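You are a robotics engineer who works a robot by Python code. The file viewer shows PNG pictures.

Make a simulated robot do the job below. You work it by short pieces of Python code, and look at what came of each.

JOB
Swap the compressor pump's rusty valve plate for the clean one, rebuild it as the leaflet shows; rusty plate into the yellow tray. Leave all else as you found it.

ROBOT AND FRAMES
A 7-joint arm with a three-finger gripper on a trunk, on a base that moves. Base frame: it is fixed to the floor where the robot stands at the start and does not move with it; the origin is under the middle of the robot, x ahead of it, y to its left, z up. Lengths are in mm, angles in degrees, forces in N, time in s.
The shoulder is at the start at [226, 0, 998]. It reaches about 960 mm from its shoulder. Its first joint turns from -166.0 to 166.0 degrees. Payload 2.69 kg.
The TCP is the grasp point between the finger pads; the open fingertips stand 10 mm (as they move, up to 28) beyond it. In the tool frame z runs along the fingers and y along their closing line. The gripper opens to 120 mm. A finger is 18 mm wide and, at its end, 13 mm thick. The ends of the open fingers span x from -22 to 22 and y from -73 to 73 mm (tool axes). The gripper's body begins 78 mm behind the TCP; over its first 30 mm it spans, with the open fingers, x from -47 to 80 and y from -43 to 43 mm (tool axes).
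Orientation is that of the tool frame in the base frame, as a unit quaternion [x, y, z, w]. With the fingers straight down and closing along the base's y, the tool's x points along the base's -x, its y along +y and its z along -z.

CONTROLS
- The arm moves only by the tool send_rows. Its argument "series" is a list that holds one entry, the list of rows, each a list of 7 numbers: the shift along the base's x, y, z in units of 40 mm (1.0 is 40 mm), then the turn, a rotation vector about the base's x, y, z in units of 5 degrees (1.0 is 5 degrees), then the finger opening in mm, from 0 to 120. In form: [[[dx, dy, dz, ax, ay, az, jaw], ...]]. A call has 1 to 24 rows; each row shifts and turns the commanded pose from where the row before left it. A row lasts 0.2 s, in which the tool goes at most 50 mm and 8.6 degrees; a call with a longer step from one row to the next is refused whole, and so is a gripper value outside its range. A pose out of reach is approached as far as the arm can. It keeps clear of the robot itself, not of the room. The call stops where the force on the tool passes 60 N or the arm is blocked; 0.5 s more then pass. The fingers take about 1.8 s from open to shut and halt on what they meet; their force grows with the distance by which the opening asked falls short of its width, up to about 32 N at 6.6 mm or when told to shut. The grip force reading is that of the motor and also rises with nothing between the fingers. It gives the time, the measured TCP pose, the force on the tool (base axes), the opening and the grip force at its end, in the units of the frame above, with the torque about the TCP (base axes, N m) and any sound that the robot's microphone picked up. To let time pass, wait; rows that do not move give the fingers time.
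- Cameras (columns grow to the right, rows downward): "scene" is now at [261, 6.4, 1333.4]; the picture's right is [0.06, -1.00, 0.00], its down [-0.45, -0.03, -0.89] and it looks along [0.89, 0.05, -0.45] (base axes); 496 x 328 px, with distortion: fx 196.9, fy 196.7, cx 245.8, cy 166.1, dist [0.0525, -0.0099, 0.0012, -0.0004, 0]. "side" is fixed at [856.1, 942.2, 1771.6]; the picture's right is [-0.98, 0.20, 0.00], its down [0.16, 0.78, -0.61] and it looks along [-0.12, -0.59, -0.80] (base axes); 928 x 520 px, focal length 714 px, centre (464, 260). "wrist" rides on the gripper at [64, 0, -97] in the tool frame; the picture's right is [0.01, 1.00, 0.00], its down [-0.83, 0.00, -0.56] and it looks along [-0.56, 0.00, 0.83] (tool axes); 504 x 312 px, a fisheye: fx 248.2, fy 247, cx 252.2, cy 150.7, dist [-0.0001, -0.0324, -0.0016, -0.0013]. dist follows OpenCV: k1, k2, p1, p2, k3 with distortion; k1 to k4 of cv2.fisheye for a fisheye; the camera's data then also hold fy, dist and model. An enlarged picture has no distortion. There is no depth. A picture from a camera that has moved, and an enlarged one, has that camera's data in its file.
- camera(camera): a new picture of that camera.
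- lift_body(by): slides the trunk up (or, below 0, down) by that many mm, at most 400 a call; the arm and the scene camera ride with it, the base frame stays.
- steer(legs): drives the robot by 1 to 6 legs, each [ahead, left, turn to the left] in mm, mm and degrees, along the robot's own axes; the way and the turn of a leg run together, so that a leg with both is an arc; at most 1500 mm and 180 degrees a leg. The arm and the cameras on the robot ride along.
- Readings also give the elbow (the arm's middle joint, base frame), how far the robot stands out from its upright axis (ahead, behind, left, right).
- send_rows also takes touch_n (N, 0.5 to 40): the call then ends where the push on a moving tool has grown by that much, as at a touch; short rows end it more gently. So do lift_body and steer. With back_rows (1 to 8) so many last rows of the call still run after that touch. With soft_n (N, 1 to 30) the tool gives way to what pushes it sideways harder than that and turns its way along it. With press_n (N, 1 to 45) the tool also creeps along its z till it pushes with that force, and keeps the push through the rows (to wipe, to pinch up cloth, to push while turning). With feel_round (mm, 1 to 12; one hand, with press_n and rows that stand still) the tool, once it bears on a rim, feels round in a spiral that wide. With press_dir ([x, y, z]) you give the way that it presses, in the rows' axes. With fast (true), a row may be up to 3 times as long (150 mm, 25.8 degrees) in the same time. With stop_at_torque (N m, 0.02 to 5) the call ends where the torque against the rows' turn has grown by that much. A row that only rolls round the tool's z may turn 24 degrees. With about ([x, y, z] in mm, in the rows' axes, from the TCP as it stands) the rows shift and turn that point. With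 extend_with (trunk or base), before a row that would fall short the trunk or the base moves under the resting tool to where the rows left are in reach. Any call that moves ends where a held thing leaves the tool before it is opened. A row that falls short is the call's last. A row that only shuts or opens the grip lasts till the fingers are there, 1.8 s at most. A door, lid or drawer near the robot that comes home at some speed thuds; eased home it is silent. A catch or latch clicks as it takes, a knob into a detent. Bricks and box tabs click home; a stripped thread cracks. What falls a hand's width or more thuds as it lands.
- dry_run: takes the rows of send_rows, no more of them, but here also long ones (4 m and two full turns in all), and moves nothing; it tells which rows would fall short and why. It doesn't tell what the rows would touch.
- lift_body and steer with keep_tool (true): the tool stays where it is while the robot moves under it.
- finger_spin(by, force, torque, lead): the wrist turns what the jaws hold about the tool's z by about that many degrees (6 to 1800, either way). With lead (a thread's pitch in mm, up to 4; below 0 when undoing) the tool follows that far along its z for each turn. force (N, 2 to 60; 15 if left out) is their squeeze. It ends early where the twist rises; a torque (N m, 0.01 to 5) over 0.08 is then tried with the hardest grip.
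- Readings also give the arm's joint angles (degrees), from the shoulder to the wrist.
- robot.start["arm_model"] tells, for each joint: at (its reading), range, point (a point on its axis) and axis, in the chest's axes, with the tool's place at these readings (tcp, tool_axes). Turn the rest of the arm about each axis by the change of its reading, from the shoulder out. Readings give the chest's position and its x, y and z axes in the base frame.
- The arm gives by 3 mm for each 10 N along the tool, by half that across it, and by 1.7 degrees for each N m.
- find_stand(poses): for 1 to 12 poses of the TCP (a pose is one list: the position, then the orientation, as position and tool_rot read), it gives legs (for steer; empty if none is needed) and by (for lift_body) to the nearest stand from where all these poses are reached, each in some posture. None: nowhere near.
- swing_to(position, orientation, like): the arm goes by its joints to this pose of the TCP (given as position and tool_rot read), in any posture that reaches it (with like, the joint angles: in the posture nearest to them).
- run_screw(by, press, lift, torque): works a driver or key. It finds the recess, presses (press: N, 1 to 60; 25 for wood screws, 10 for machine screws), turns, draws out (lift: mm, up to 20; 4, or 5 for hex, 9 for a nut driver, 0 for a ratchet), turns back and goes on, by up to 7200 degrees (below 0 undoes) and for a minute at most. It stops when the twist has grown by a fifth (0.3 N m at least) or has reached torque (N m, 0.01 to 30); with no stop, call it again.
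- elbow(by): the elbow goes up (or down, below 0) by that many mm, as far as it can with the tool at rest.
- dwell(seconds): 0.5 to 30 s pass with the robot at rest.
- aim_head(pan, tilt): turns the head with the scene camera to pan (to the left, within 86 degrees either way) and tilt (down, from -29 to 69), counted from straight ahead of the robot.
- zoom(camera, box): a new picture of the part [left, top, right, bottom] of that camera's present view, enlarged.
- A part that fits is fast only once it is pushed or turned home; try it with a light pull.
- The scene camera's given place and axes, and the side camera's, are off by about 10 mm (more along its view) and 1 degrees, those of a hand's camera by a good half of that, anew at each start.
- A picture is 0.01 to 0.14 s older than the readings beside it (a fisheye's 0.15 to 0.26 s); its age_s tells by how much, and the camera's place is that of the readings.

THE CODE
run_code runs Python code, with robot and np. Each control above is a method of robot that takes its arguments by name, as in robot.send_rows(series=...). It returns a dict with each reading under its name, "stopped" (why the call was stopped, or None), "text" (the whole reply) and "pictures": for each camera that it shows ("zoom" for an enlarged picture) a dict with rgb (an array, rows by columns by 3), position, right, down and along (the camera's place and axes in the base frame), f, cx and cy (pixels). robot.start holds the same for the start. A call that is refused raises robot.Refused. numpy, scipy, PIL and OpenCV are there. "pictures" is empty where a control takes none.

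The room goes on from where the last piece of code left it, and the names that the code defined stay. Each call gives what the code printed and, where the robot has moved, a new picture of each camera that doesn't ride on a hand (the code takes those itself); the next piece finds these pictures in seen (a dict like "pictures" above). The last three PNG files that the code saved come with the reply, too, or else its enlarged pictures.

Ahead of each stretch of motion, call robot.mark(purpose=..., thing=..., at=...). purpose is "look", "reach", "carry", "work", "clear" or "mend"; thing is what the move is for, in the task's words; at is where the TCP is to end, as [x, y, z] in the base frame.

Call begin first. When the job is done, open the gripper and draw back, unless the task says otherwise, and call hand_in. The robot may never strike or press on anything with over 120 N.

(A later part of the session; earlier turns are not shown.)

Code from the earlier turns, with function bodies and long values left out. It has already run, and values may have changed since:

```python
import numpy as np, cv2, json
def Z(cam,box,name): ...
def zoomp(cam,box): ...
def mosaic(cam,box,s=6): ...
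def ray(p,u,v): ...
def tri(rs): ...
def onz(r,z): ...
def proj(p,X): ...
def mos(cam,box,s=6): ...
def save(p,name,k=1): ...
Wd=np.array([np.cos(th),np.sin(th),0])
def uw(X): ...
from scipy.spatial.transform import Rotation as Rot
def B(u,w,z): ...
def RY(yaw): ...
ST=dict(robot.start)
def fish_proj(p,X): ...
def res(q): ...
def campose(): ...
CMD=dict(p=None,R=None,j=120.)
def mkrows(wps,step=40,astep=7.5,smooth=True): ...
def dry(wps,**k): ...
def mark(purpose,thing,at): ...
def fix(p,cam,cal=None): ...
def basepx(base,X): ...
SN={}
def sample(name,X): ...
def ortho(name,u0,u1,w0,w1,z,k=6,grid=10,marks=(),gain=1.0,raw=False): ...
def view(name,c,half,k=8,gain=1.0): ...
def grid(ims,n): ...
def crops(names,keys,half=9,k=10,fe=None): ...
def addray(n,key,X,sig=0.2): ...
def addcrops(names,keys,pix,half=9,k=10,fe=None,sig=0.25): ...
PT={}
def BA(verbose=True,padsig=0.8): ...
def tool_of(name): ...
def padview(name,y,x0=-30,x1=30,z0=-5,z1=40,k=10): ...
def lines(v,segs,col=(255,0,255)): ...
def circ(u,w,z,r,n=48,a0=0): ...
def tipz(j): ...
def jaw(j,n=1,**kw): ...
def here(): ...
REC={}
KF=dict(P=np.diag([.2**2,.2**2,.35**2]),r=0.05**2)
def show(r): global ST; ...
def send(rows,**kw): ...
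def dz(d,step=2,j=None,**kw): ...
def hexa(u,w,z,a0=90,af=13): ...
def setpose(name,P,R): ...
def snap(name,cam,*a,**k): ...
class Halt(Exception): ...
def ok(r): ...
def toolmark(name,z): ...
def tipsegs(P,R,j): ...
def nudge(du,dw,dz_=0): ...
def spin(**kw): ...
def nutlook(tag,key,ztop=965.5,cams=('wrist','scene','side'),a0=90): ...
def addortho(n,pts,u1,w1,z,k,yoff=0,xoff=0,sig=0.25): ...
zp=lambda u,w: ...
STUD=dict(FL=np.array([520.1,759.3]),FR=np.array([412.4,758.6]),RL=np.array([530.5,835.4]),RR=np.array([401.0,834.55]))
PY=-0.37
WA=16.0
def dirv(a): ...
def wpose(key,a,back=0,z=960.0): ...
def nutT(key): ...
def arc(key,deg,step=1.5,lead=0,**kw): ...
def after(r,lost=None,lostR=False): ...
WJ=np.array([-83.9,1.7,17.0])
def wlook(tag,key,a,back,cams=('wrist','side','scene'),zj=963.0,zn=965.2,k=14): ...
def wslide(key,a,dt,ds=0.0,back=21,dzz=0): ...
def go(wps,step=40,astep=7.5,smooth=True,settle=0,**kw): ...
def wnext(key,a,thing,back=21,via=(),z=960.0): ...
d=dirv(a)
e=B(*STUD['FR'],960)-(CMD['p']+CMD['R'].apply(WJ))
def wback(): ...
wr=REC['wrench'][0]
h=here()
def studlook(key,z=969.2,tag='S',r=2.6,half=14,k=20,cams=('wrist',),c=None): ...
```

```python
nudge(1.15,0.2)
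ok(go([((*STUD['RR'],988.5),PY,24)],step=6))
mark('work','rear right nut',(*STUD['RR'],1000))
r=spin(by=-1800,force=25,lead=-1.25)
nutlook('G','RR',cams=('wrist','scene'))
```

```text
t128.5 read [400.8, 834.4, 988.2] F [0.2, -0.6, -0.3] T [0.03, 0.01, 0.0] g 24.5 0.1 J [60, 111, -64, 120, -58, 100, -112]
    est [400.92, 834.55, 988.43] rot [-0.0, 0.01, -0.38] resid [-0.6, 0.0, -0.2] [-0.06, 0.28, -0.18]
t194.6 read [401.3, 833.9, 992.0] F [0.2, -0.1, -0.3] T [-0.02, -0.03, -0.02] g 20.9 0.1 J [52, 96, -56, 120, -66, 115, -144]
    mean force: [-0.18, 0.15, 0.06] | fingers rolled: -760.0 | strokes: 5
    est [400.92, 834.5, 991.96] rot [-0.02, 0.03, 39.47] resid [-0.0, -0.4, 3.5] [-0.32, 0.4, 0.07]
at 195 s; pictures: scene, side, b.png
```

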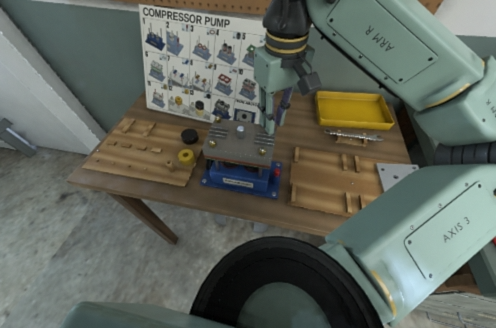

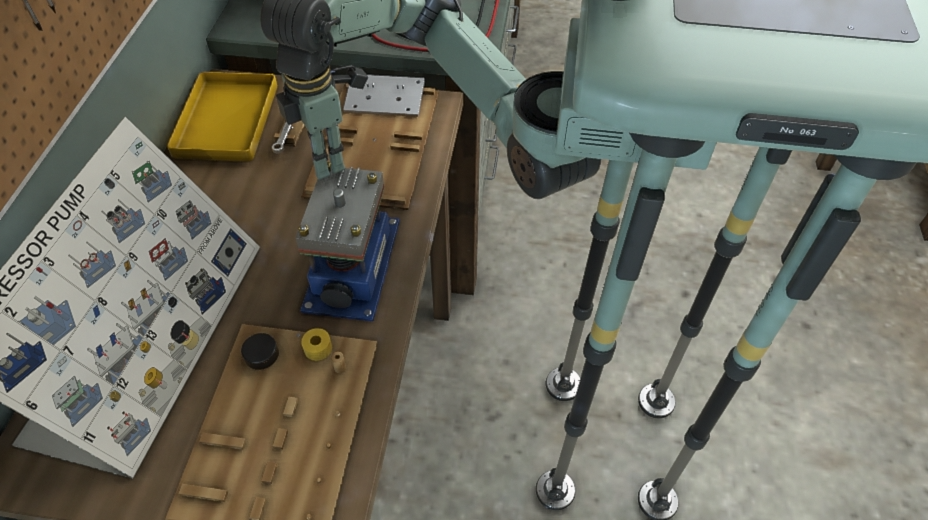

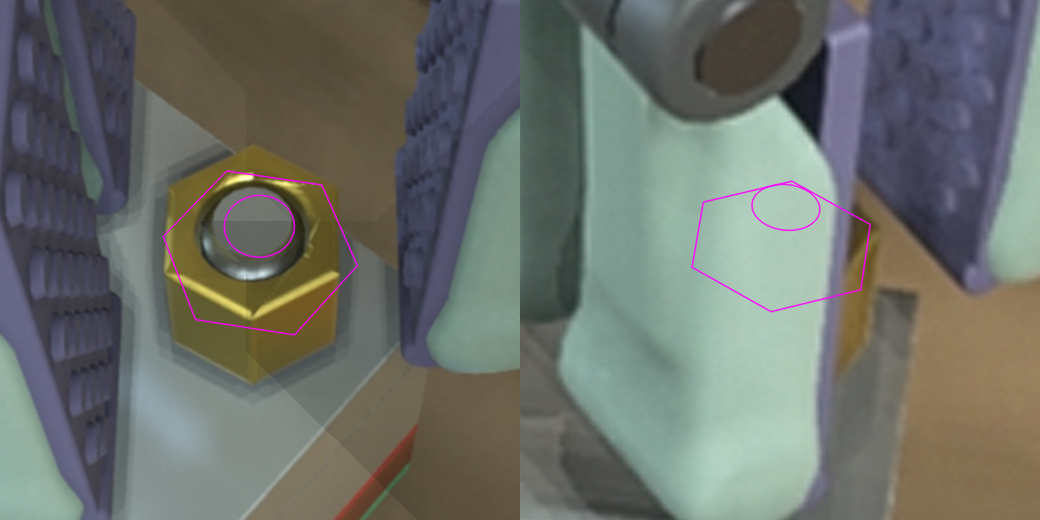

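```python
print(ST['text'])
r=spin(by=-1800,force=25,lead=-1.25)
print(ST['elbow'],ST['trunk travel left (down, up)'])
nutlook('G','RR',cams=('wrist','scene','side'))
```

```text
time_s: 194.6
position: [918.7, 111.2, 992.0]
tool_rot: [-0.18, 0.984, 0.001, 0.004]
wrist_force: [0.0, 0.2, -0.3]
mean force: [-0.18, 0.15, 0.06]
torque: [-0.04, -0.01, -0.02]
grip_width: 20.9
grip_force: 0.1
joint angles: [51.7, 95.8, -55.5, 120.4, -65.8, 115.2, -144.1]
elbow: [718.1, -139.3, 1056.0]
trunk travel left (down, up): [-578.0, 35.0]
robot x, y, heading: [360.0, 262.3, -19.3]
stands out: [624.0, 306.0, 306.0, 334.0]
chest position: [478.1, 221.3, 1001.2]
chest axes: [[0.943, -0.3329, 0.0], [0.3329, 0.943, 0.0], [0.0, 0.0, 1.0]]
head pan, tilt: [13.9, 55.1]
fingers rolled: -760.0
strokes: 5
t260.2 read [400.0, 834.2, 998.2] F [-1.0, -0.1, -0.2] T [-0.02, -0.0, -0.04] g 11.5 31.7 J [55, 101, -58, 120, -63, 110, -147]
    fingers rolled: -720.0 | strokes: 5 | stopped: it has come off its thread and is still held
    est [400.78, 834.41, 998.33] rot [-0.04, 0.07, 39.46] resid [-1.3, -0.8, 6.4] [-0.13, 0.93, 0.07]
[697.9, -140.4, 1085.3] [-579.0, 34.0]
at 260 s; pictures: scene, side, b.png
```

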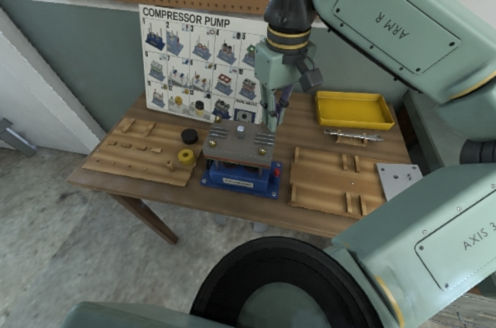

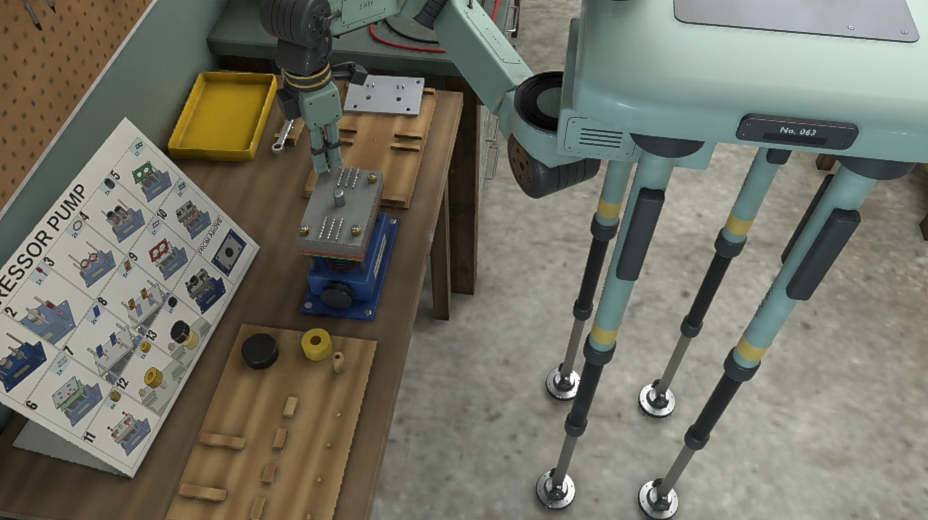

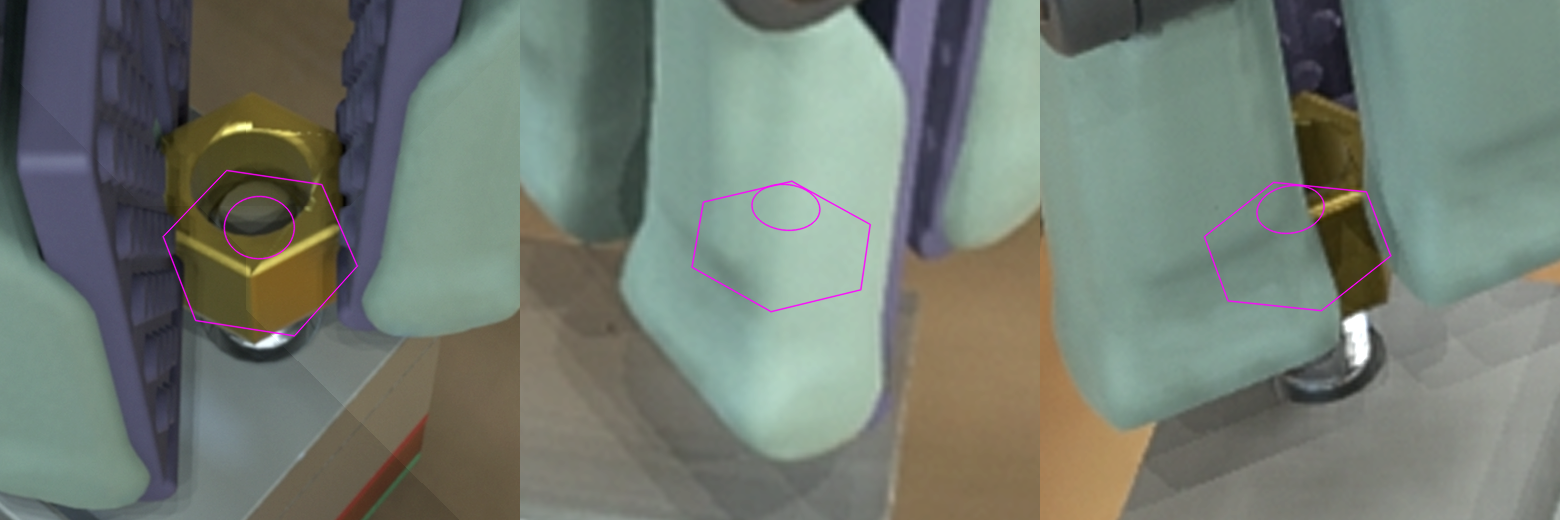

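```python
def resync(w=1.0):
    cp,cR=campose(); mp=(cp+np.array(ST['position']))/2
    er=((cR*CMD['R'].inv()).as_rotvec()+(Rot.from_quat(ST['tool_rot'])*CMD['R'].inv()).as_rotvec())/2
    CMD['p']=CMD['p']+w*(mp-CMD['p']); CMD['R']=Rot.from_rotvec(er*w)*CMD['R']; KF['P']=np.eye(3)*.35**2; KF['r']=.1**2
resync(0.8); print(here())
PEG=[PT['peg%d'%i][:2].copy() for i in(1,2,3,4)]
def nut_to_peg(i,thing):
    h=here(); pg=PEG[i]
    mark('carry',thing,(*pg,840))
    ax=uw(CMD['R'].apply([0,0,1.]))
    ok(go([((h[0],h[1],h[2]+12),None,0,6),((h[0],h[1],1026),None,0,16),((610,775,1018),0,0),((pg[0],pg[1],890),0,0),((pg[0],pg[1],852),0,0,19)],step=48,astep=8.3,settle=2))
    studlook(None,z=811,c=pg,r=3,cams=('wrist','side'),half=16,k=18)
nut_to_peg(3,'rear right nut')
```

```text
[399.9 833.8 998.3]
t264.5 read [892.0, 755.7, 850.2] F [-0.6, 0.0, 0.5] T [0.02, -0.02, 0.02] g 11.5 32.0 J [-23, 103, -92, 79, -77, 90, -79]
    mean force: [0.04, -0.31, -0.19]
    est [891.39, 755.09, 851.72] rot [-0.08, 0.13, 0.0] resid [0.6, 1.3, -0.6] [-0.17, 0.29, 0.01]
axis at [891.48, 755.15, 811.0]
at 265 s; pictures: scene, side, a.png
```

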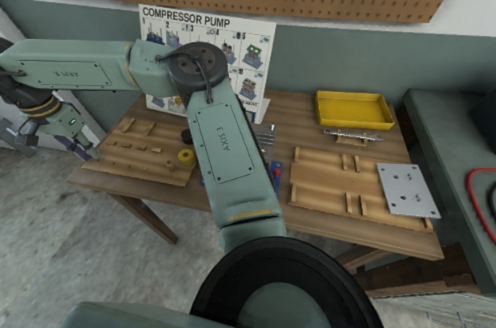

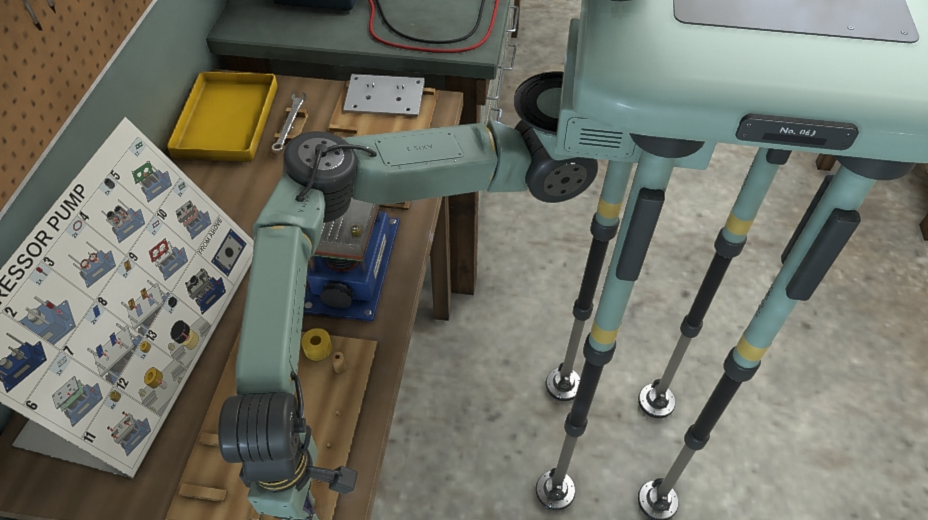

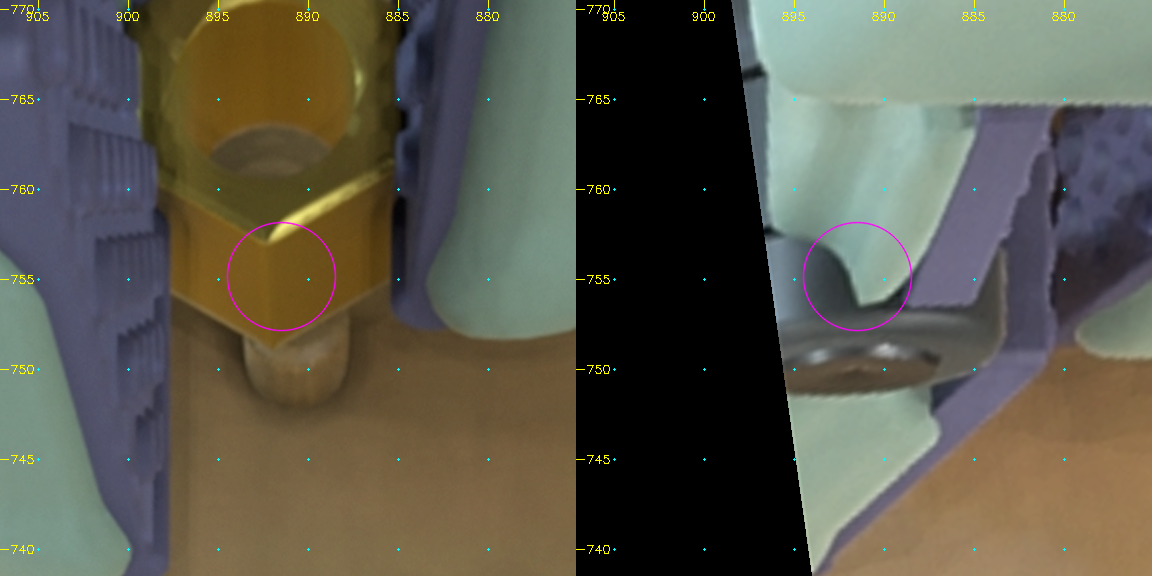

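```python
nudge(0.5,1.0)
h=here(); ok(go([((h[0]-1.0,h[1]-2.0,h[2]-3),None,0)],step=4,smooth=False))
r=dz(-13,2.2,touch_n=2.5)
print(here())
studlook(None,z=817,c=PEG[3],r=3,cams=('wrist',),half=16,k=18)
```

```text
t265.0 read [890.3, 752.7, 848.7] F [-0.5, 0.3, -0.8] T [-0.01, -0.02, -0.02] g 11.5 32.3 J [-23, 102, -93, 80, -77, 90, -78]
    est [890.77, 753.54, 848.71] rot [-0.11, 0.16, 0.0] resid [-0.4, -1.8, -0.0] [-0.11, 0.1, -0.01]
t266.7 read [889.5, 752.2, 838.3] F [0.7, -0.4, -0.4] T [0.01, -0.0, 0.02] g 11.5 31.6 J [-23, 102, -93, 80, -78, 89, -78]
    stopped in row 6: the force on the tool changed by as much as was asked; the commanded pose now lies on the row's line, as far along as the tool got
    est [890.42, 753.05, 838.4] rot [-0.13, 0.18, 0.0] resid [-1.4, -2.0, 2.7] [-0.08, 0.07, 0.01]
[890.4 753.1 838.4]
axis at [890.49, 753.1, 817.0]
at 267 s; pictures: scene, side, a.png
```

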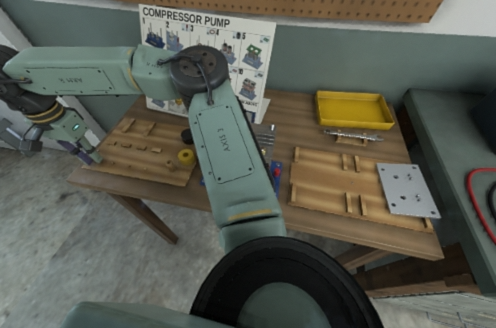

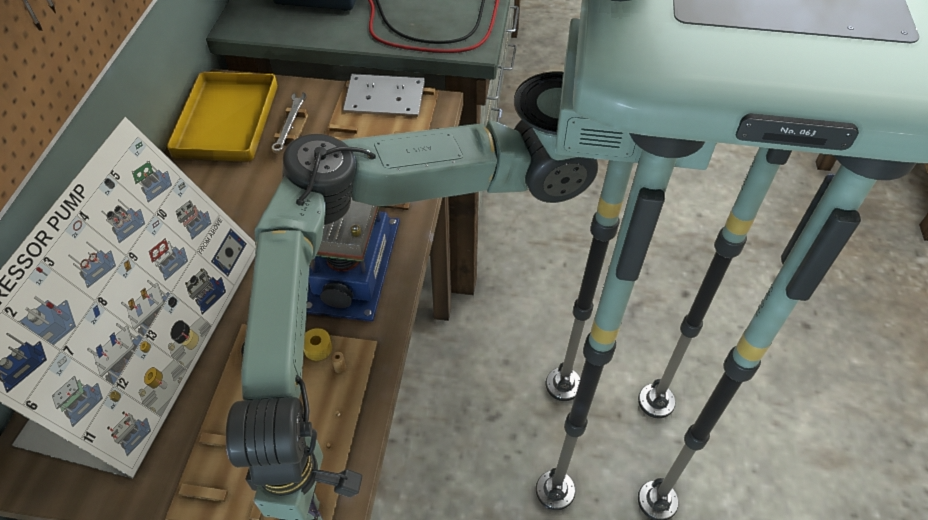

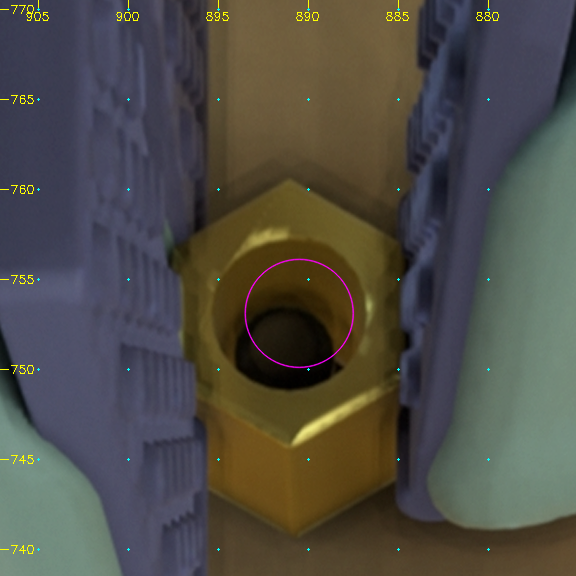

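```python
NUT={}; NUT[3]=(here(),CMD['R'])
def to_nut(key,thing,prev,yaw=None):
    yaw=PY if yaw is None else yaw
    h=here(); mark('clear',prev,(h[0],h[1],870)); ok(jaw(24))
    mark('reach',thing,(*STUD[key],988.5))
    ok(go([((h[0],h[1],875),None,24,18),((620,775,1012),yaw,24),((*STUD[key],1018),yaw,24),((*STUD[key],1000),yaw,24,9)],step=48,astep=8.3,settle=2))
to_nut('FR','front right nut','rear right nut')
studlook('FR',tag='S1')
r=after(robot.dwell(seconds=1.5))
studlook('FR',tag='S2')
u,w=STUD['FR']
save(grid([ortho(n,u-12,u+12,w-12,w+12,969.2,22,5,marks=[(u,w,2.6)],gain=1.25) for n in('S1wrist','S2wrist')],2),'a.png'); print([uw(SN[n]['cmd'][0]) for n in('S1wrist','S2wrist')])
```

```text
t267.3 read [889.5, 752.2, 838.2] F [-0.1, -0.4, -0.1] T [-0.03, -0.01, 0.02] g 23.9 0.1 J [-23, 102, -93, 80, -78, 89, -78]
    mean force: [-0.29, 0.09, 0.0]
    est [890.42, 753.05, 838.4] rot [-0.13, 0.18, 0.0] resid [-1.1, -1.5, -0.1] [-0.0, 0.03, 0.01]
t271.6 read [412.6, 760.1, 1003.0] F [-0.0, -0.1, -0.3] T [-0.01, -0.01, 0.02] g 23.9 0.2 J [60, 106, -53, 130, -52, 105, -100]
    mean force: [0.36, -0.26, -0.01]
    est [412.48, 758.88, 1000.97] rot [-0.01, 0.01, -0.37] resid [0.4, 1.4, 1.9] [-0.03, 0.05, -0.01]
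axis at [412.49, 758.89, 969.2]
t273.1 read [412.7, 760.1, 1003.1] F [-0.1, -0.6, 0.5] T [-0.03, -0.01, -0.02] g 23.9 0.0 J [60, 106, -53, 130, -52, 105, -100]
    mean force: [-0.21, 0.05, 0.07]
    est [412.48, 758.88, 1000.97] rot [-0.01, 0.01, -0.37] resid [0.4, 1.1, 1.1] [-0.03, 0.05, -0.01]
axis at [412.49, 758.89, 969.2]
[array([ 412.5,  758.9, 1001. ]), array([ 412.5,  758.9, 1001. ])]
at 273 s; pictures: scene, side, a.png
```

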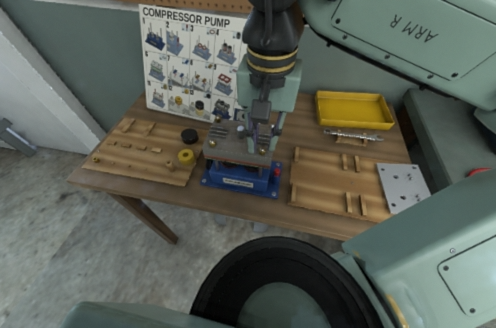

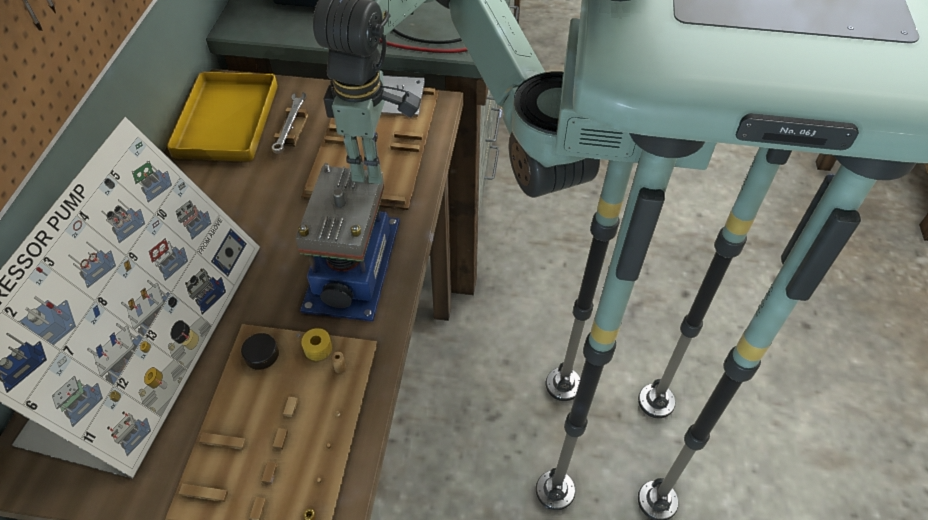

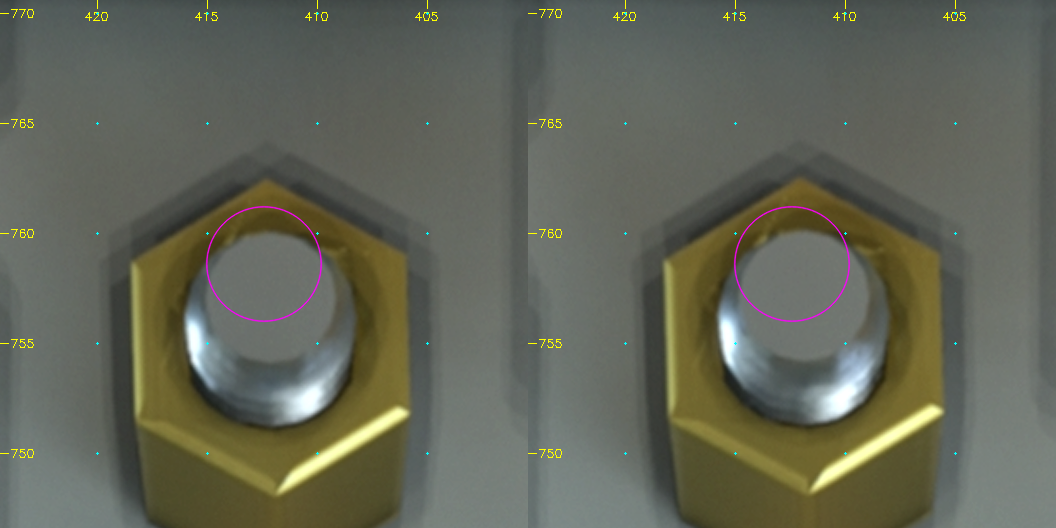

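```python
_send=send
def send(rows,**kw):
    L=np.linalg.norm(np.array(rows,float)[:,:3],axis=1).sum()*40
    KF['P']=KF['P']+np.eye(3)*min(0.5,0.12+L/400)**2*(L>0.05)
    KF['r']+=min(0.1,L/2000)**2
    return _send(rows,**kw)
def unscrew(key,thing):
    mark('work',thing,(*STUD[key],998))
    for i in range(4):
        r=spin(by=-1800,force=25,lead=-1.25)
        if r['stopped'] or 'come off' in r['text']: break
    resync(0.8); print(here()); return 'come off' in r['text']
nudge(0.35,0.85,0.8)
ok(go([((*STUD['FR'],988.5),PY,24)],step=6))
if unscrew('FR','front right nut'):
    nut_to_peg(2,'front right nut')
else: nutlook('G','FR',cams=('wrist','scene','side'))
```

```text
t274.4 read [413.1, 756.1, 989.7] F [-1.1, 1.2, 0.4] T [0.02, 0.0, -0.01] g 23.9 0.1 J [60, 105, -54, 132, -54, 104, -99]
    est [412.46, 758.02, 988.66] rot [-0.01, 0.01, -0.37] resid [0.3, -2.5, 0.5] [-0.05, 0.04, -0.01]
t336.2 read [410.9, 758.0, 989.2] F [1.4, 0.1, 0.1] T [-0.01, 0.0, 0.01] g 21.2 0.0 J [53, 96, -49, 131, -56, 114, -152]
    mean force: [-0.31, -0.06, -0.02] | fingers rolled: -420.0 | strokes: 7
    est [412.2, 757.99, 990.13] rot [-0.09, 0.02, 59.86] resid [-1.2, -0.1, 1.5] [-0.49, 0.34, 0.05]
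t402.1 read [411.6, 758.3, 990.3] F [-0.4, -0.2, -0.3] T [0.0, 0.01, 0.04] g 19.2 0.0 J [53, 96, -49, 130, -55, 114, -153]
    mean force: [0.1, -0.17, 0.01] | fingers rolled: -420.0 | strokes: 7
    est [412.07, 757.96, 990.09] rot [-0.12, 0.16, 60.43] resid [-0.7, -0.2, -0.0] [0.39, 1.02, 0.06]
t467.9 read [412.1, 757.9, 990.7] F [-0.0, -0.1, -0.2] T [-0.0, -0.01, -0.01] g 19.2 0.0 J [52, 96, -49, 130, -56, 116, -153]
    mean force: [0.15, -0.19, 0.05] | fingers rolled: -420.0 | strokes: 7
    est [411.94, 758.03, 990.61] rot [-0.07, 0.22, 60.79] resid [-0.8, 0.5, 0.5] [0.55, 0.24, 0.1]
t495.2 read [412.9, 757.3, 996.1] F [-0.2, 0.6, -0.5] T [0.02, -0.02, 0.0] g 11.5 32.0 J [56, 101, -51, 130, -54, 111, -147]
    fingers rolled: -170.0 | strokes: 3 | stopped: it has come off its thread and is still held
    est [412.02, 758.0, 995.94] rot [-0.04, 0.25, 50.92] resid [0.6, -0.3, 5.3] [0.57, 0.09, 0.04]
[412.4 757.8 995.9]
t499.9 read [840.4, 755.6, 852.5] F [0.0, 0.7, -0.1] T [-0.01, 0.0, -0.03] g 11.5 32.2 J [-15, 105, -91, 90, -75, 89, -76]
    mean force: [-0.14, -0.02, -0.26]
    est [840.24, 754.95, 852.37] rot [0.06, 0.07, 0.13] resid [-1.3, 1.3, 0.5] [0.1, 0.11, 0.21]
axis at [840.29, 754.91, 811.0]
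at 500 s; pictures: scene, side, a.png
```

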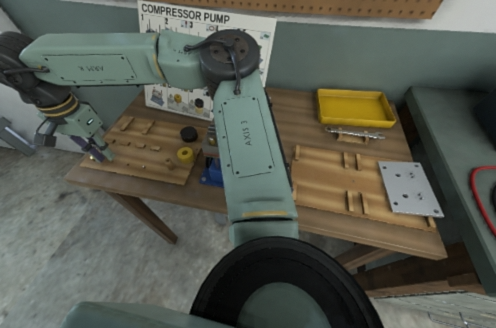

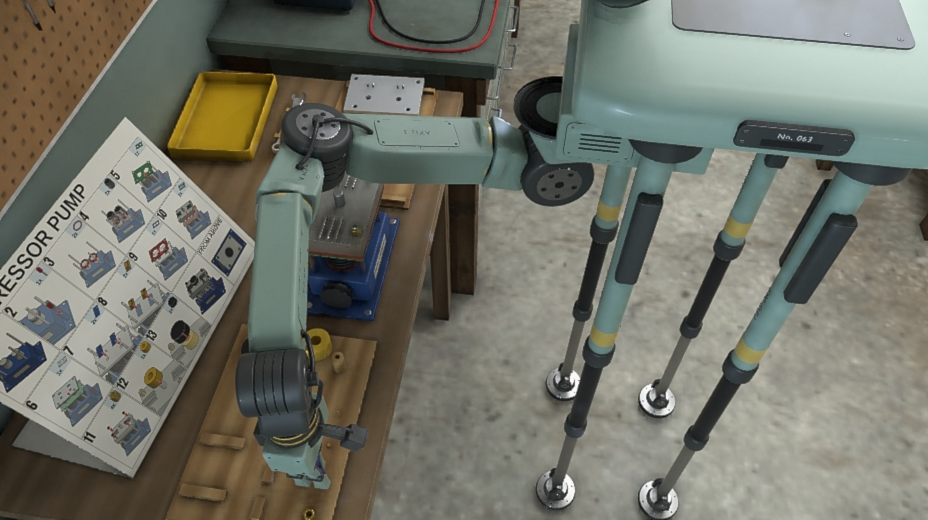

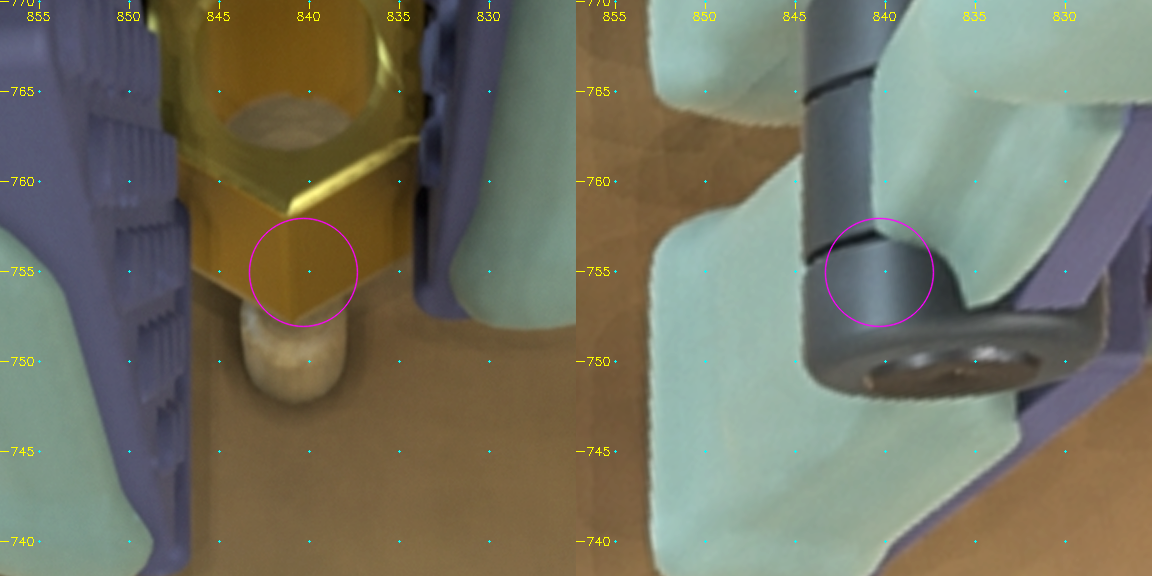

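```python
def nut_down(i,du,dw):
    h=here(); ok(go([((h[0]+du,h[1]+dw,h[2]-3),None,0)],step=4,smooth=False))
    r=dz(-16,2.3,touch_n=2.5); NUT[i]=(here(),CMD['R'])
    studlook(None,z=817,c=PEG[i],r=3,cams=('wrist',),half=16,k=18)
    return here()[2]<840.5 and r['stopped']
def to_nut(key,thing,prev,yaw):
    h=here(); mark('clear',prev,(h[0],h[1],870)); ok(jaw(24))
    mark('reach',thing,(*STUD[key],988.5))
    ok(go([((h[0],h[1],872),None,24,18),((640,775,1008),yaw*0.55,24),((*STUD[key],1012),yaw,24)],step=48,astep=8.4))
    ok(go([((*STUD[key],1000),yaw,24,4)],settle=2))
    studlook(key)
if nut_down(2,0.2,-1.7):
    import shutil; shutil.copy('a.png','b.png')
    to_nut('RL','rear left nut','front right nut',-120+PY)
```

```text
t500.4 read [839.7, 753.2, 850.2] F [-0.1, 0.0, 0.7] T [-0.01, 0.03, 0.01] g 11.5 32.4 J [-15, 105, -91, 90, -75, 89, -76]
    est [839.87, 753.43, 849.86] rot [0.06, 0.06, 0.16] resid [-1.3, 0.4, 1.1] [-0.0, -0.02, 0.08]
t502.4 read [840.8, 752.6, 836.6] F [-0.8, -0.7, 0.3] T [-0.02, -0.03, 0.0] g 11.5 31.2 J [-15, 104, -92, 91, -76, 88, -75]
    stopped in row 7: the force on the tool changed by as much as was asked; the commanded pose now lies on the row's line, as far along as the tool got
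    est [840.02, 753.02, 837.08] rot [0.08, 0.09, 0.18] resid [0.4, -1.1, 3.2] [0.07, 0.09, 0.06]
axis at [840.05, 752.99, 817.0]
t502.9 read [840.8, 752.6, 836.6] F [-0.5, 0.3, -0.4] T [0.01, 0.01, -0.02] g 24.1 0.1 J [-15, 104, -92, 91, -76, 88, -75]
    mean force: [-0.18, 0.16, 0.11]
    est [840.02, 753.02, 837.08] rot [0.08, 0.09, 0.18] resid [0.2, -0.7, -0.1] [0.05, 0.06, 0.05]
t507.1 read [530.6, 835.5, 1013.2] F [0.7, 0.2, -0.8] T [-0.0, -0.01, 0.01] g 24.1 0.1 J [38, 117, -67, 111, -56, 100, 21]
    est [530.36, 835.85, 1012.82] rot [0.07, -0.0, -120.46] resid [-0.2, 0.7, 1.1] [0.05, 0.09, -0.18]
t508.8 read [531.3, 835.2, 1000.1] F [0.4, -0.4, 0.2] T [0.02, 0.02, -0.02] g 24.1 0.1 J [38, 116, -68, 112, -57, 99, 21]
    mean force: [0.47, 0.11, -0.2]
    est [530.67, 835.39, 1000.5] rot [0.02, -0.03, -120.41] resid [0.4, -0.0, 1.1] [0.08, -0.0, -0.11]
axis at [530.67, 835.38, 969.2]
at 509 s; pictures: scene, side, b.png, a.png
```

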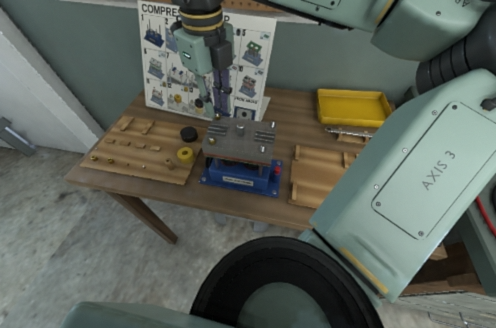

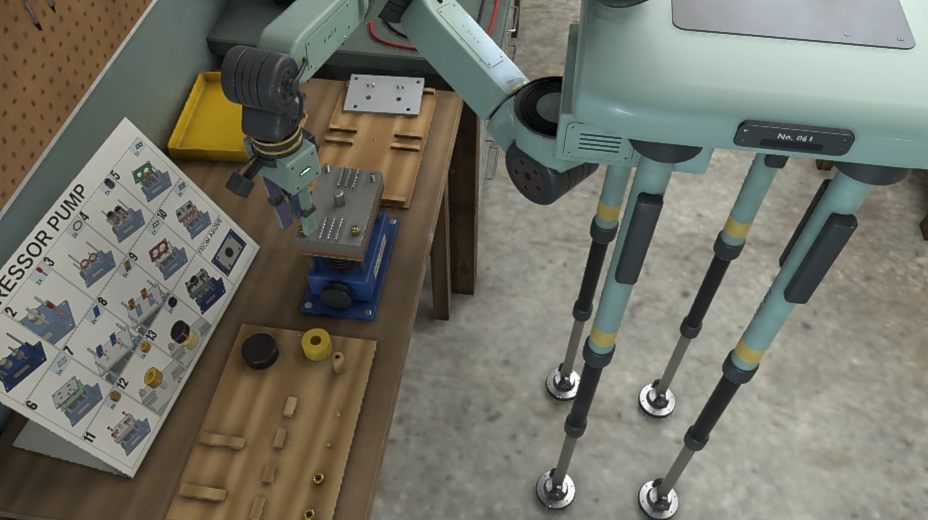

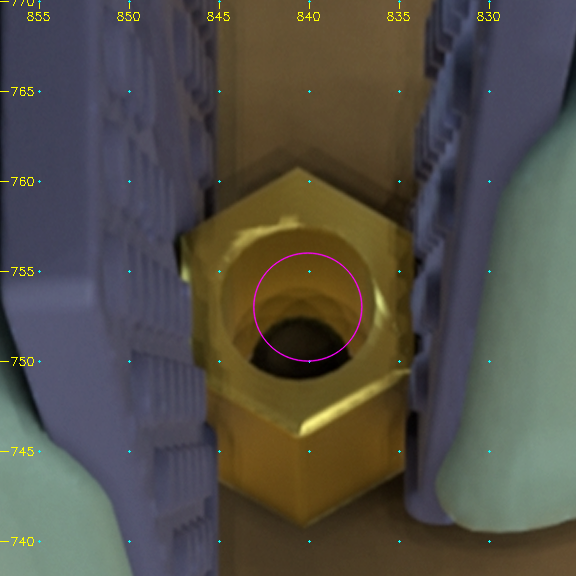

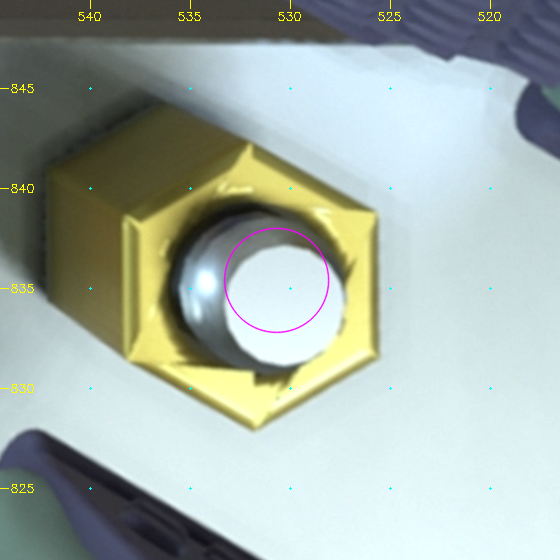

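```python
GC=np.array([-0.1,0.45,0])
def studlook(key,z=969.2,tag='S',r=3.0,half=14,k=20,cams=('wrist',),c=None):
    u,w=STUD[key] if c is None else c; ims=[]
    for cam in cams:
        snap(tag+cam,cam,u-half,u+half,w-half,w+half,z-12,z+3); R=CMD['R']; P=CMD['p']+R.apply(GC); ax=R.apply([0,0,1.]); m=uw(P+ax*(z-P[2])/ax[2])
        ims.append(ortho(tag+cam,u-half,u+half,w-half,w+half,z,k,5,marks=[(m[0],m[1],r)],gain=1.25 if cam=='wrist' and abs(CMD['R'].apply([1,0,0])@Wd+1)<.5 else 1.0))
    save(grid(ims,len(ims)),'a.png'); print('grip centre at',np.round(m,2).tolist())
h=here()
ok(go([((h[0]-0.1,h[1]-1.1,988.5),None,24)],step=4))
if unscrew('RL','rear left nut'):
    nut_to_peg(1,'rear left nut')
else: nutlook('G','RL',cams=('wrist','scene','side'))
```

```text
t510.1 read [530.9, 832.8, 988.5] F [0.2, 1.5, 1.4] T [0.03, 0.05, -0.03] g 24.1 0.0 J [39, 115, -68, 114, -58, 98, 22]
    est [530.43, 834.03, 988.49] rot [0.03, -0.03, -120.41] resid [-0.4, -0.8, -0.0] [0.03, 0.02, -0.01]
t582.3 read [530.8, 834.8, 989.6] F [0.7, -0.8, 0.2] T [0.03, 0.01, 0.01] g 21.0 0.1 J [30, 98, -58, 114, -69, 116, -150]
    mean force: [-0.04, -0.1, -0.02] | fingers rolled: -1080.0 | strokes: 7
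    est [530.5, 834.28, 989.95] rot [-0.15, -0.04, 60.09] resid [0.2, 0.9, 1.5] [-0.5, 0.22, 0.03]
t610.4 read [531.3, 834.8, 995.7] F [0.1, 0.7, 0.2] T [-0.01, 0.03, -0.01] g 11.6 31.8 J [32, 103, -60, 113, -66, 111, -152]
    fingers rolled: -360.0 | strokes: 3 | stopped: it has come off its thread and is still held
    est [530.55, 834.36, 995.86] rot [-0.23, -0.02, 60.27] resid [0.2, 0.4, 5.9] [-0.33, 0.29, 0.0]
[530.7 834.6 995.9]
t615.0 read [790.5, 753.2, 852.2] F [-0.3, 0.2, -0.2] T [0.01, 0.04, -0.02] g 11.6 32.0 J [-7, 105, -88, 100, -75, 89, -74]
    mean force: [0.56, 0.23, -0.24]
    est [790.42, 753.4, 852.47] rot [0.03, 0.04, 0.01] resid [-1.2, -0.7, 0.6] [0.05, 0.06, 0.02]
grip centre at [790.89, 753.48, 811.0]
at 615 s; pictures: scene, side, a.png
```

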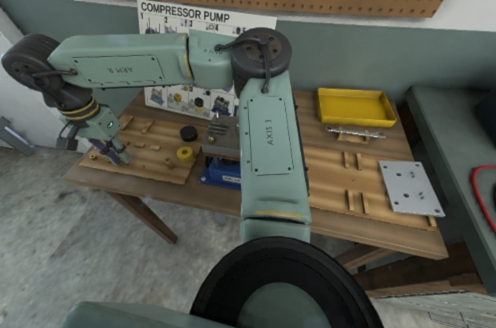

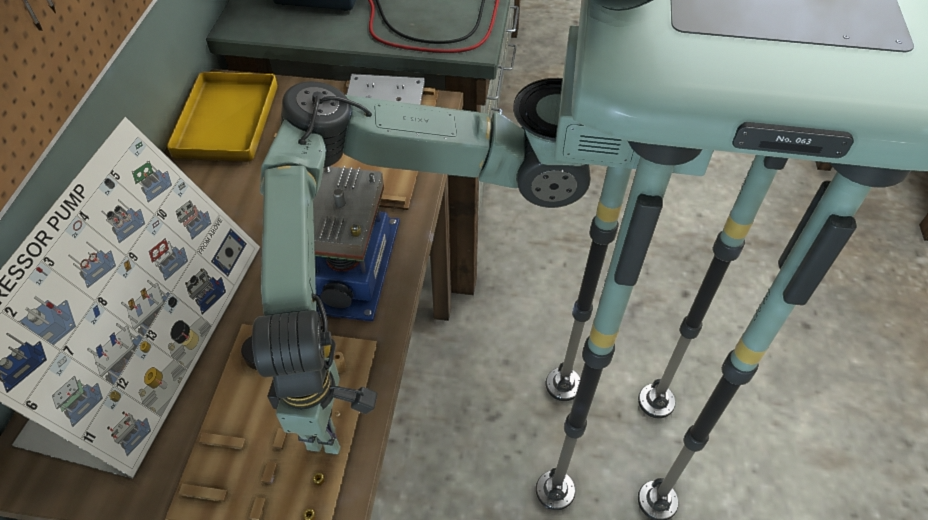

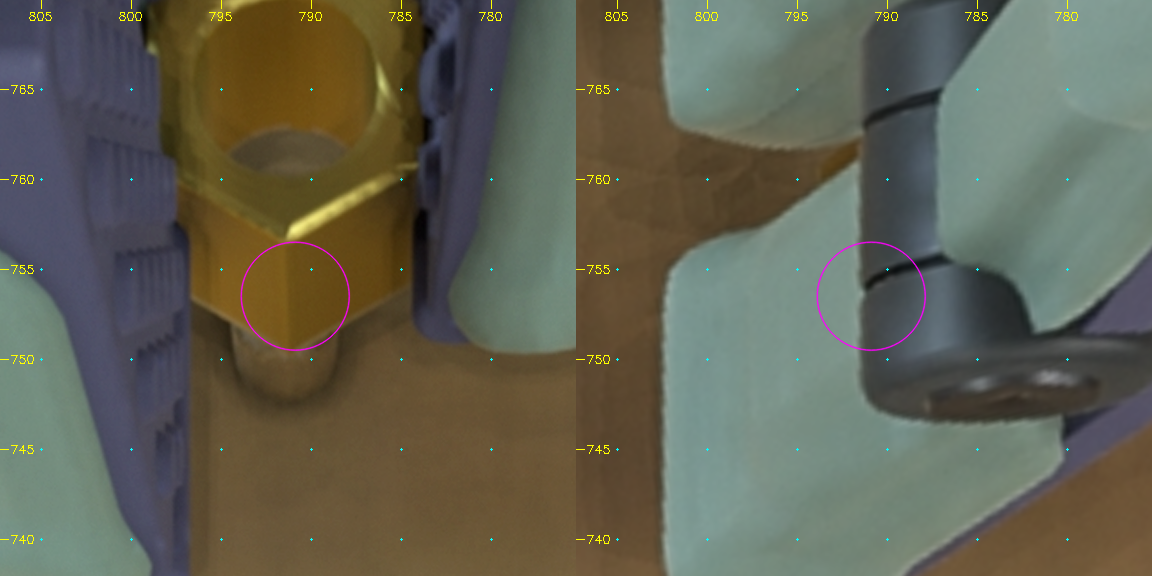

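```python
print(ST['trunk travel left (down, up)'],ST['elbow'])
if nut_down(1,0.4,-0.2):
    shutil.copy('a.png','b.png')
    to_nut('FL','front left nut','rear left nut',-120+PY)
```

```text
[-567.0, 46.0] [921.3, 147.1, 1082.3]
t615.5 read [790.9, 752.8, 848.8] F [-0.2, 0.3, -0.3] T [0.03, -0.01, 0.01] g 11.6 32.3 J [-7, 105, -88, 100, -75, 89, -74]
    est [790.78, 752.86, 849.1] rot [0.03, -0.0, 0.04] resid [-0.1, -0.7, -0.8] [-0.0, -0.1, 0.08]
t617.4 read [790.9, 754.3, 839.2] F [0.1, 0.1, 0.6] T [-0.01, 0.01, 0.02] g 11.6 31.9 J [-7, 104, -89, 100, -76, 88, -73]
    stopped in row 7: the force on the tool changed by as much as was asked; the commanded pose now lies on the row's line, as far along as the tool got
    est [790.89, 753.07, 838.41] rot [0.03, 0.01, 0.04] resid [0.3, 0.5, 5.3] [0.01, 0.04, -0.01]
grip centre at [791.34, 753.16, 817.0]
t618.2 read [790.9, 754.3, 839.2] F [-0.5, -0.0, -0.8] T [-0.0, 0.02, -0.02] g 24.1 0.0 J [-7, 104, -89, 101, -76, 88, -73]
    mean force: [0.02, -0.04, 0.08]
    est [790.89, 753.07, 838.41] rot [0.03, 0.01, 0.04] resid [0.2, 0.4, -0.0] [0.01, 0.02, -0.01]
t622.5 read [520.1, 759.5, 1012.1] F [0.0, 1.3, -0.2] T [0.0, 0.04, 0.01] g 24.1 0.0 J [41, 114, -57, 122, -52, 102, 32]
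    est [519.83, 759.47, 1012.56] rot [0.0, 0.07, -120.48] resid [-0.4, 0.3, 0.8] [-0.1, 0.06, -0.21]
t624.1 read [520.7, 760.4, 997.7] F [-0.0, 0.2, -1.0] T [0.0, 0.0, -0.05] g 24.1 0.1 J [41, 114, -58, 123, -53, 100, 32]
    mean force: [0.01, 0.21, -0.12]
    est [520.11, 759.84, 999.28] rot [-0.02, 0.07, -120.38] resid [0.0, 1.2, -1.5] [-0.17, 0.03, -0.03]
grip centre at [519.81, 760.21, 969.2]
at 624 s; pictures: scene, side, b.png, a.png
```

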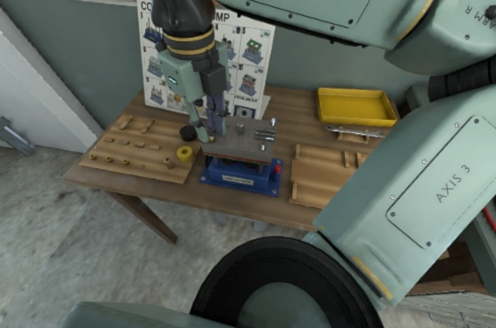

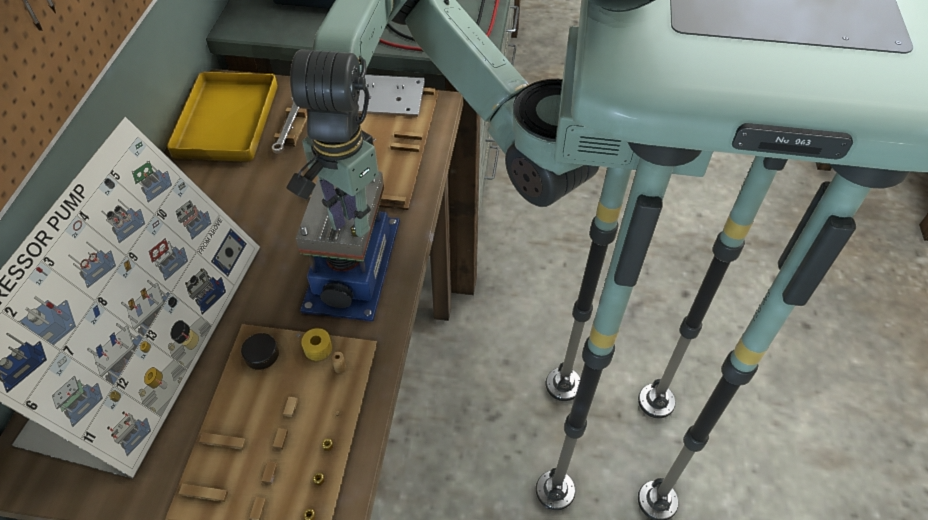

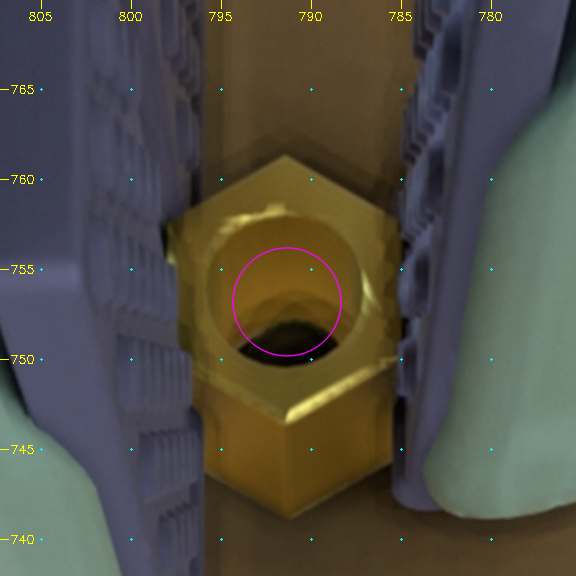

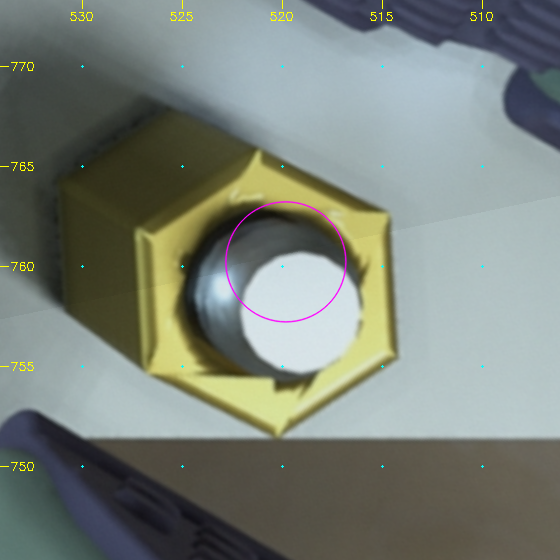

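```python
h=here()
ok(go([((h[0]-0.3,h[1]-1.8,988.8),None,24)],step=4,settle=2))
studlook('FL',cams=('wrist',))
```

```text
t625.6 read [520.4, 759.2, 987.2] F [0.3, -0.3, 2.4] T [-0.11, -0.04, 0.01] g 24.1 0.0 J [42, 113, -59, 125, -54, 99, 32]
    mean force: [-0.18, 0.02, 1.96]
    est [519.99, 758.29, 988.4] rot [-0.04, 0.12, -120.39] resid [0.5, 0.8, -1.2] [-0.17, 0.02, -0.05]
grip centre at [519.68, 758.66, 969.2]
at 626 s; pictures: scene, side, a.png
```

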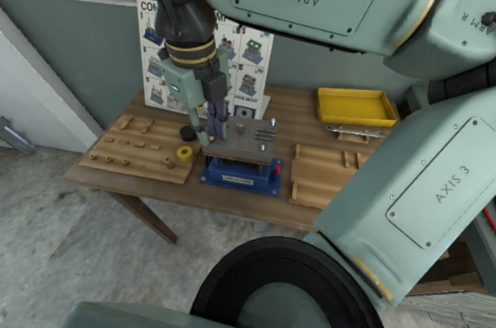

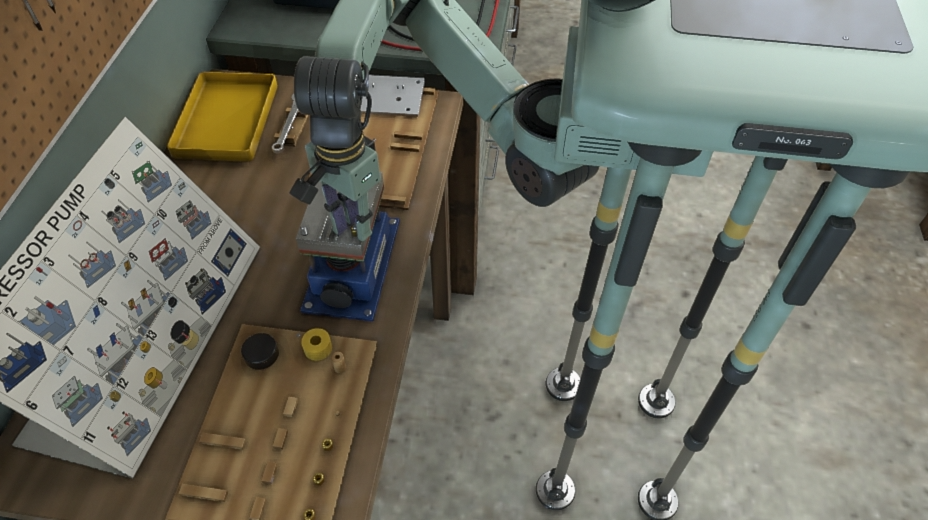

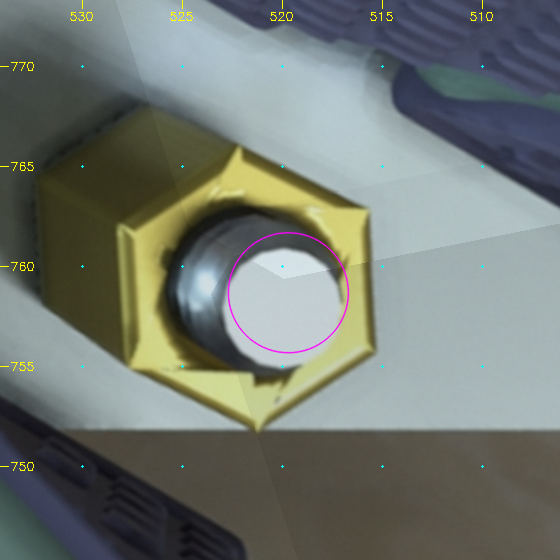

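```python
h=here()
ok(go([((h[0]+0.2,h[1]-0.6,h[2]+1.4),None,24)],step=4,smooth=False))
if unscrew('FL','front left nut'):
    nut_to_peg(0,'front left nut')
else: nutlook('G','FL',cams=('wrist','scene','side'))
```

```text
t626.3 read [520.1, 757.7, 989.6] F [-0.9, 0.3, 0.0] T [-0.02, -0.0, 0.0] g 24.1 0.0 J [42, 113, -59, 125, -53, 100, 33]
    est [520.15, 757.56, 989.85] rot [-0.07, 0.13, -120.39] resid [-0.1, -0.4, 0.1] [-0.06, -0.07, 0.03]
t698.1 read [519.2, 758.4, 992.7] F [0.4, 0.5, 0.4] T [-0.03, 0.01, 0.01] g 21.3 0.0 J [30, 98, -51, 124, -60, 116, -147]
    mean force: [-0.16, -0.16, -0.26] | fingers rolled: -1090.0 | strokes: 7
    est [519.91, 757.77, 993.72] rot [-0.01, 0.01, 69.94] resid [-0.9, 0.8, 3.9] [-0.68, 0.22, 0.04]
t725.7 read [519.4, 758.8, 999.0] F [0.8, 0.1, -0.8] T [-0.02, 0.01, -0.01] g 11.6 32.4 J [34, 103, -53, 124, -57, 111, -151]
    fingers rolled: -360.0 | strokes: 3 | stopped: it has come off its thread and is still held
    est [519.7, 757.8, 998.76] rot [-0.08, 0.05, 70.03] resid [-1.0, 0.2, 5.0] [-0.21, 0.45, -0.05]
[519.  757.9 998.8]
t730.1 read [742.9, 753.7, 851.8] F [-0.3, 0.1, -0.9] T [-0.0, -0.03, -0.02] g 12.1 32.0 J [1, 105, -85, 108, -75, 90, -73]
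    mean force: [0.16, -0.1, -0.36]
    est [741.95, 753.8, 852.46] rot [-0.13, 0.16, 0.05] resid [0.9, 0.5, 0.6] [-0.21, 0.26, 0.08]
grip centre at [742.52, 754.0, 811.0]
at 730 s; pictures: scene, side, a.png
```

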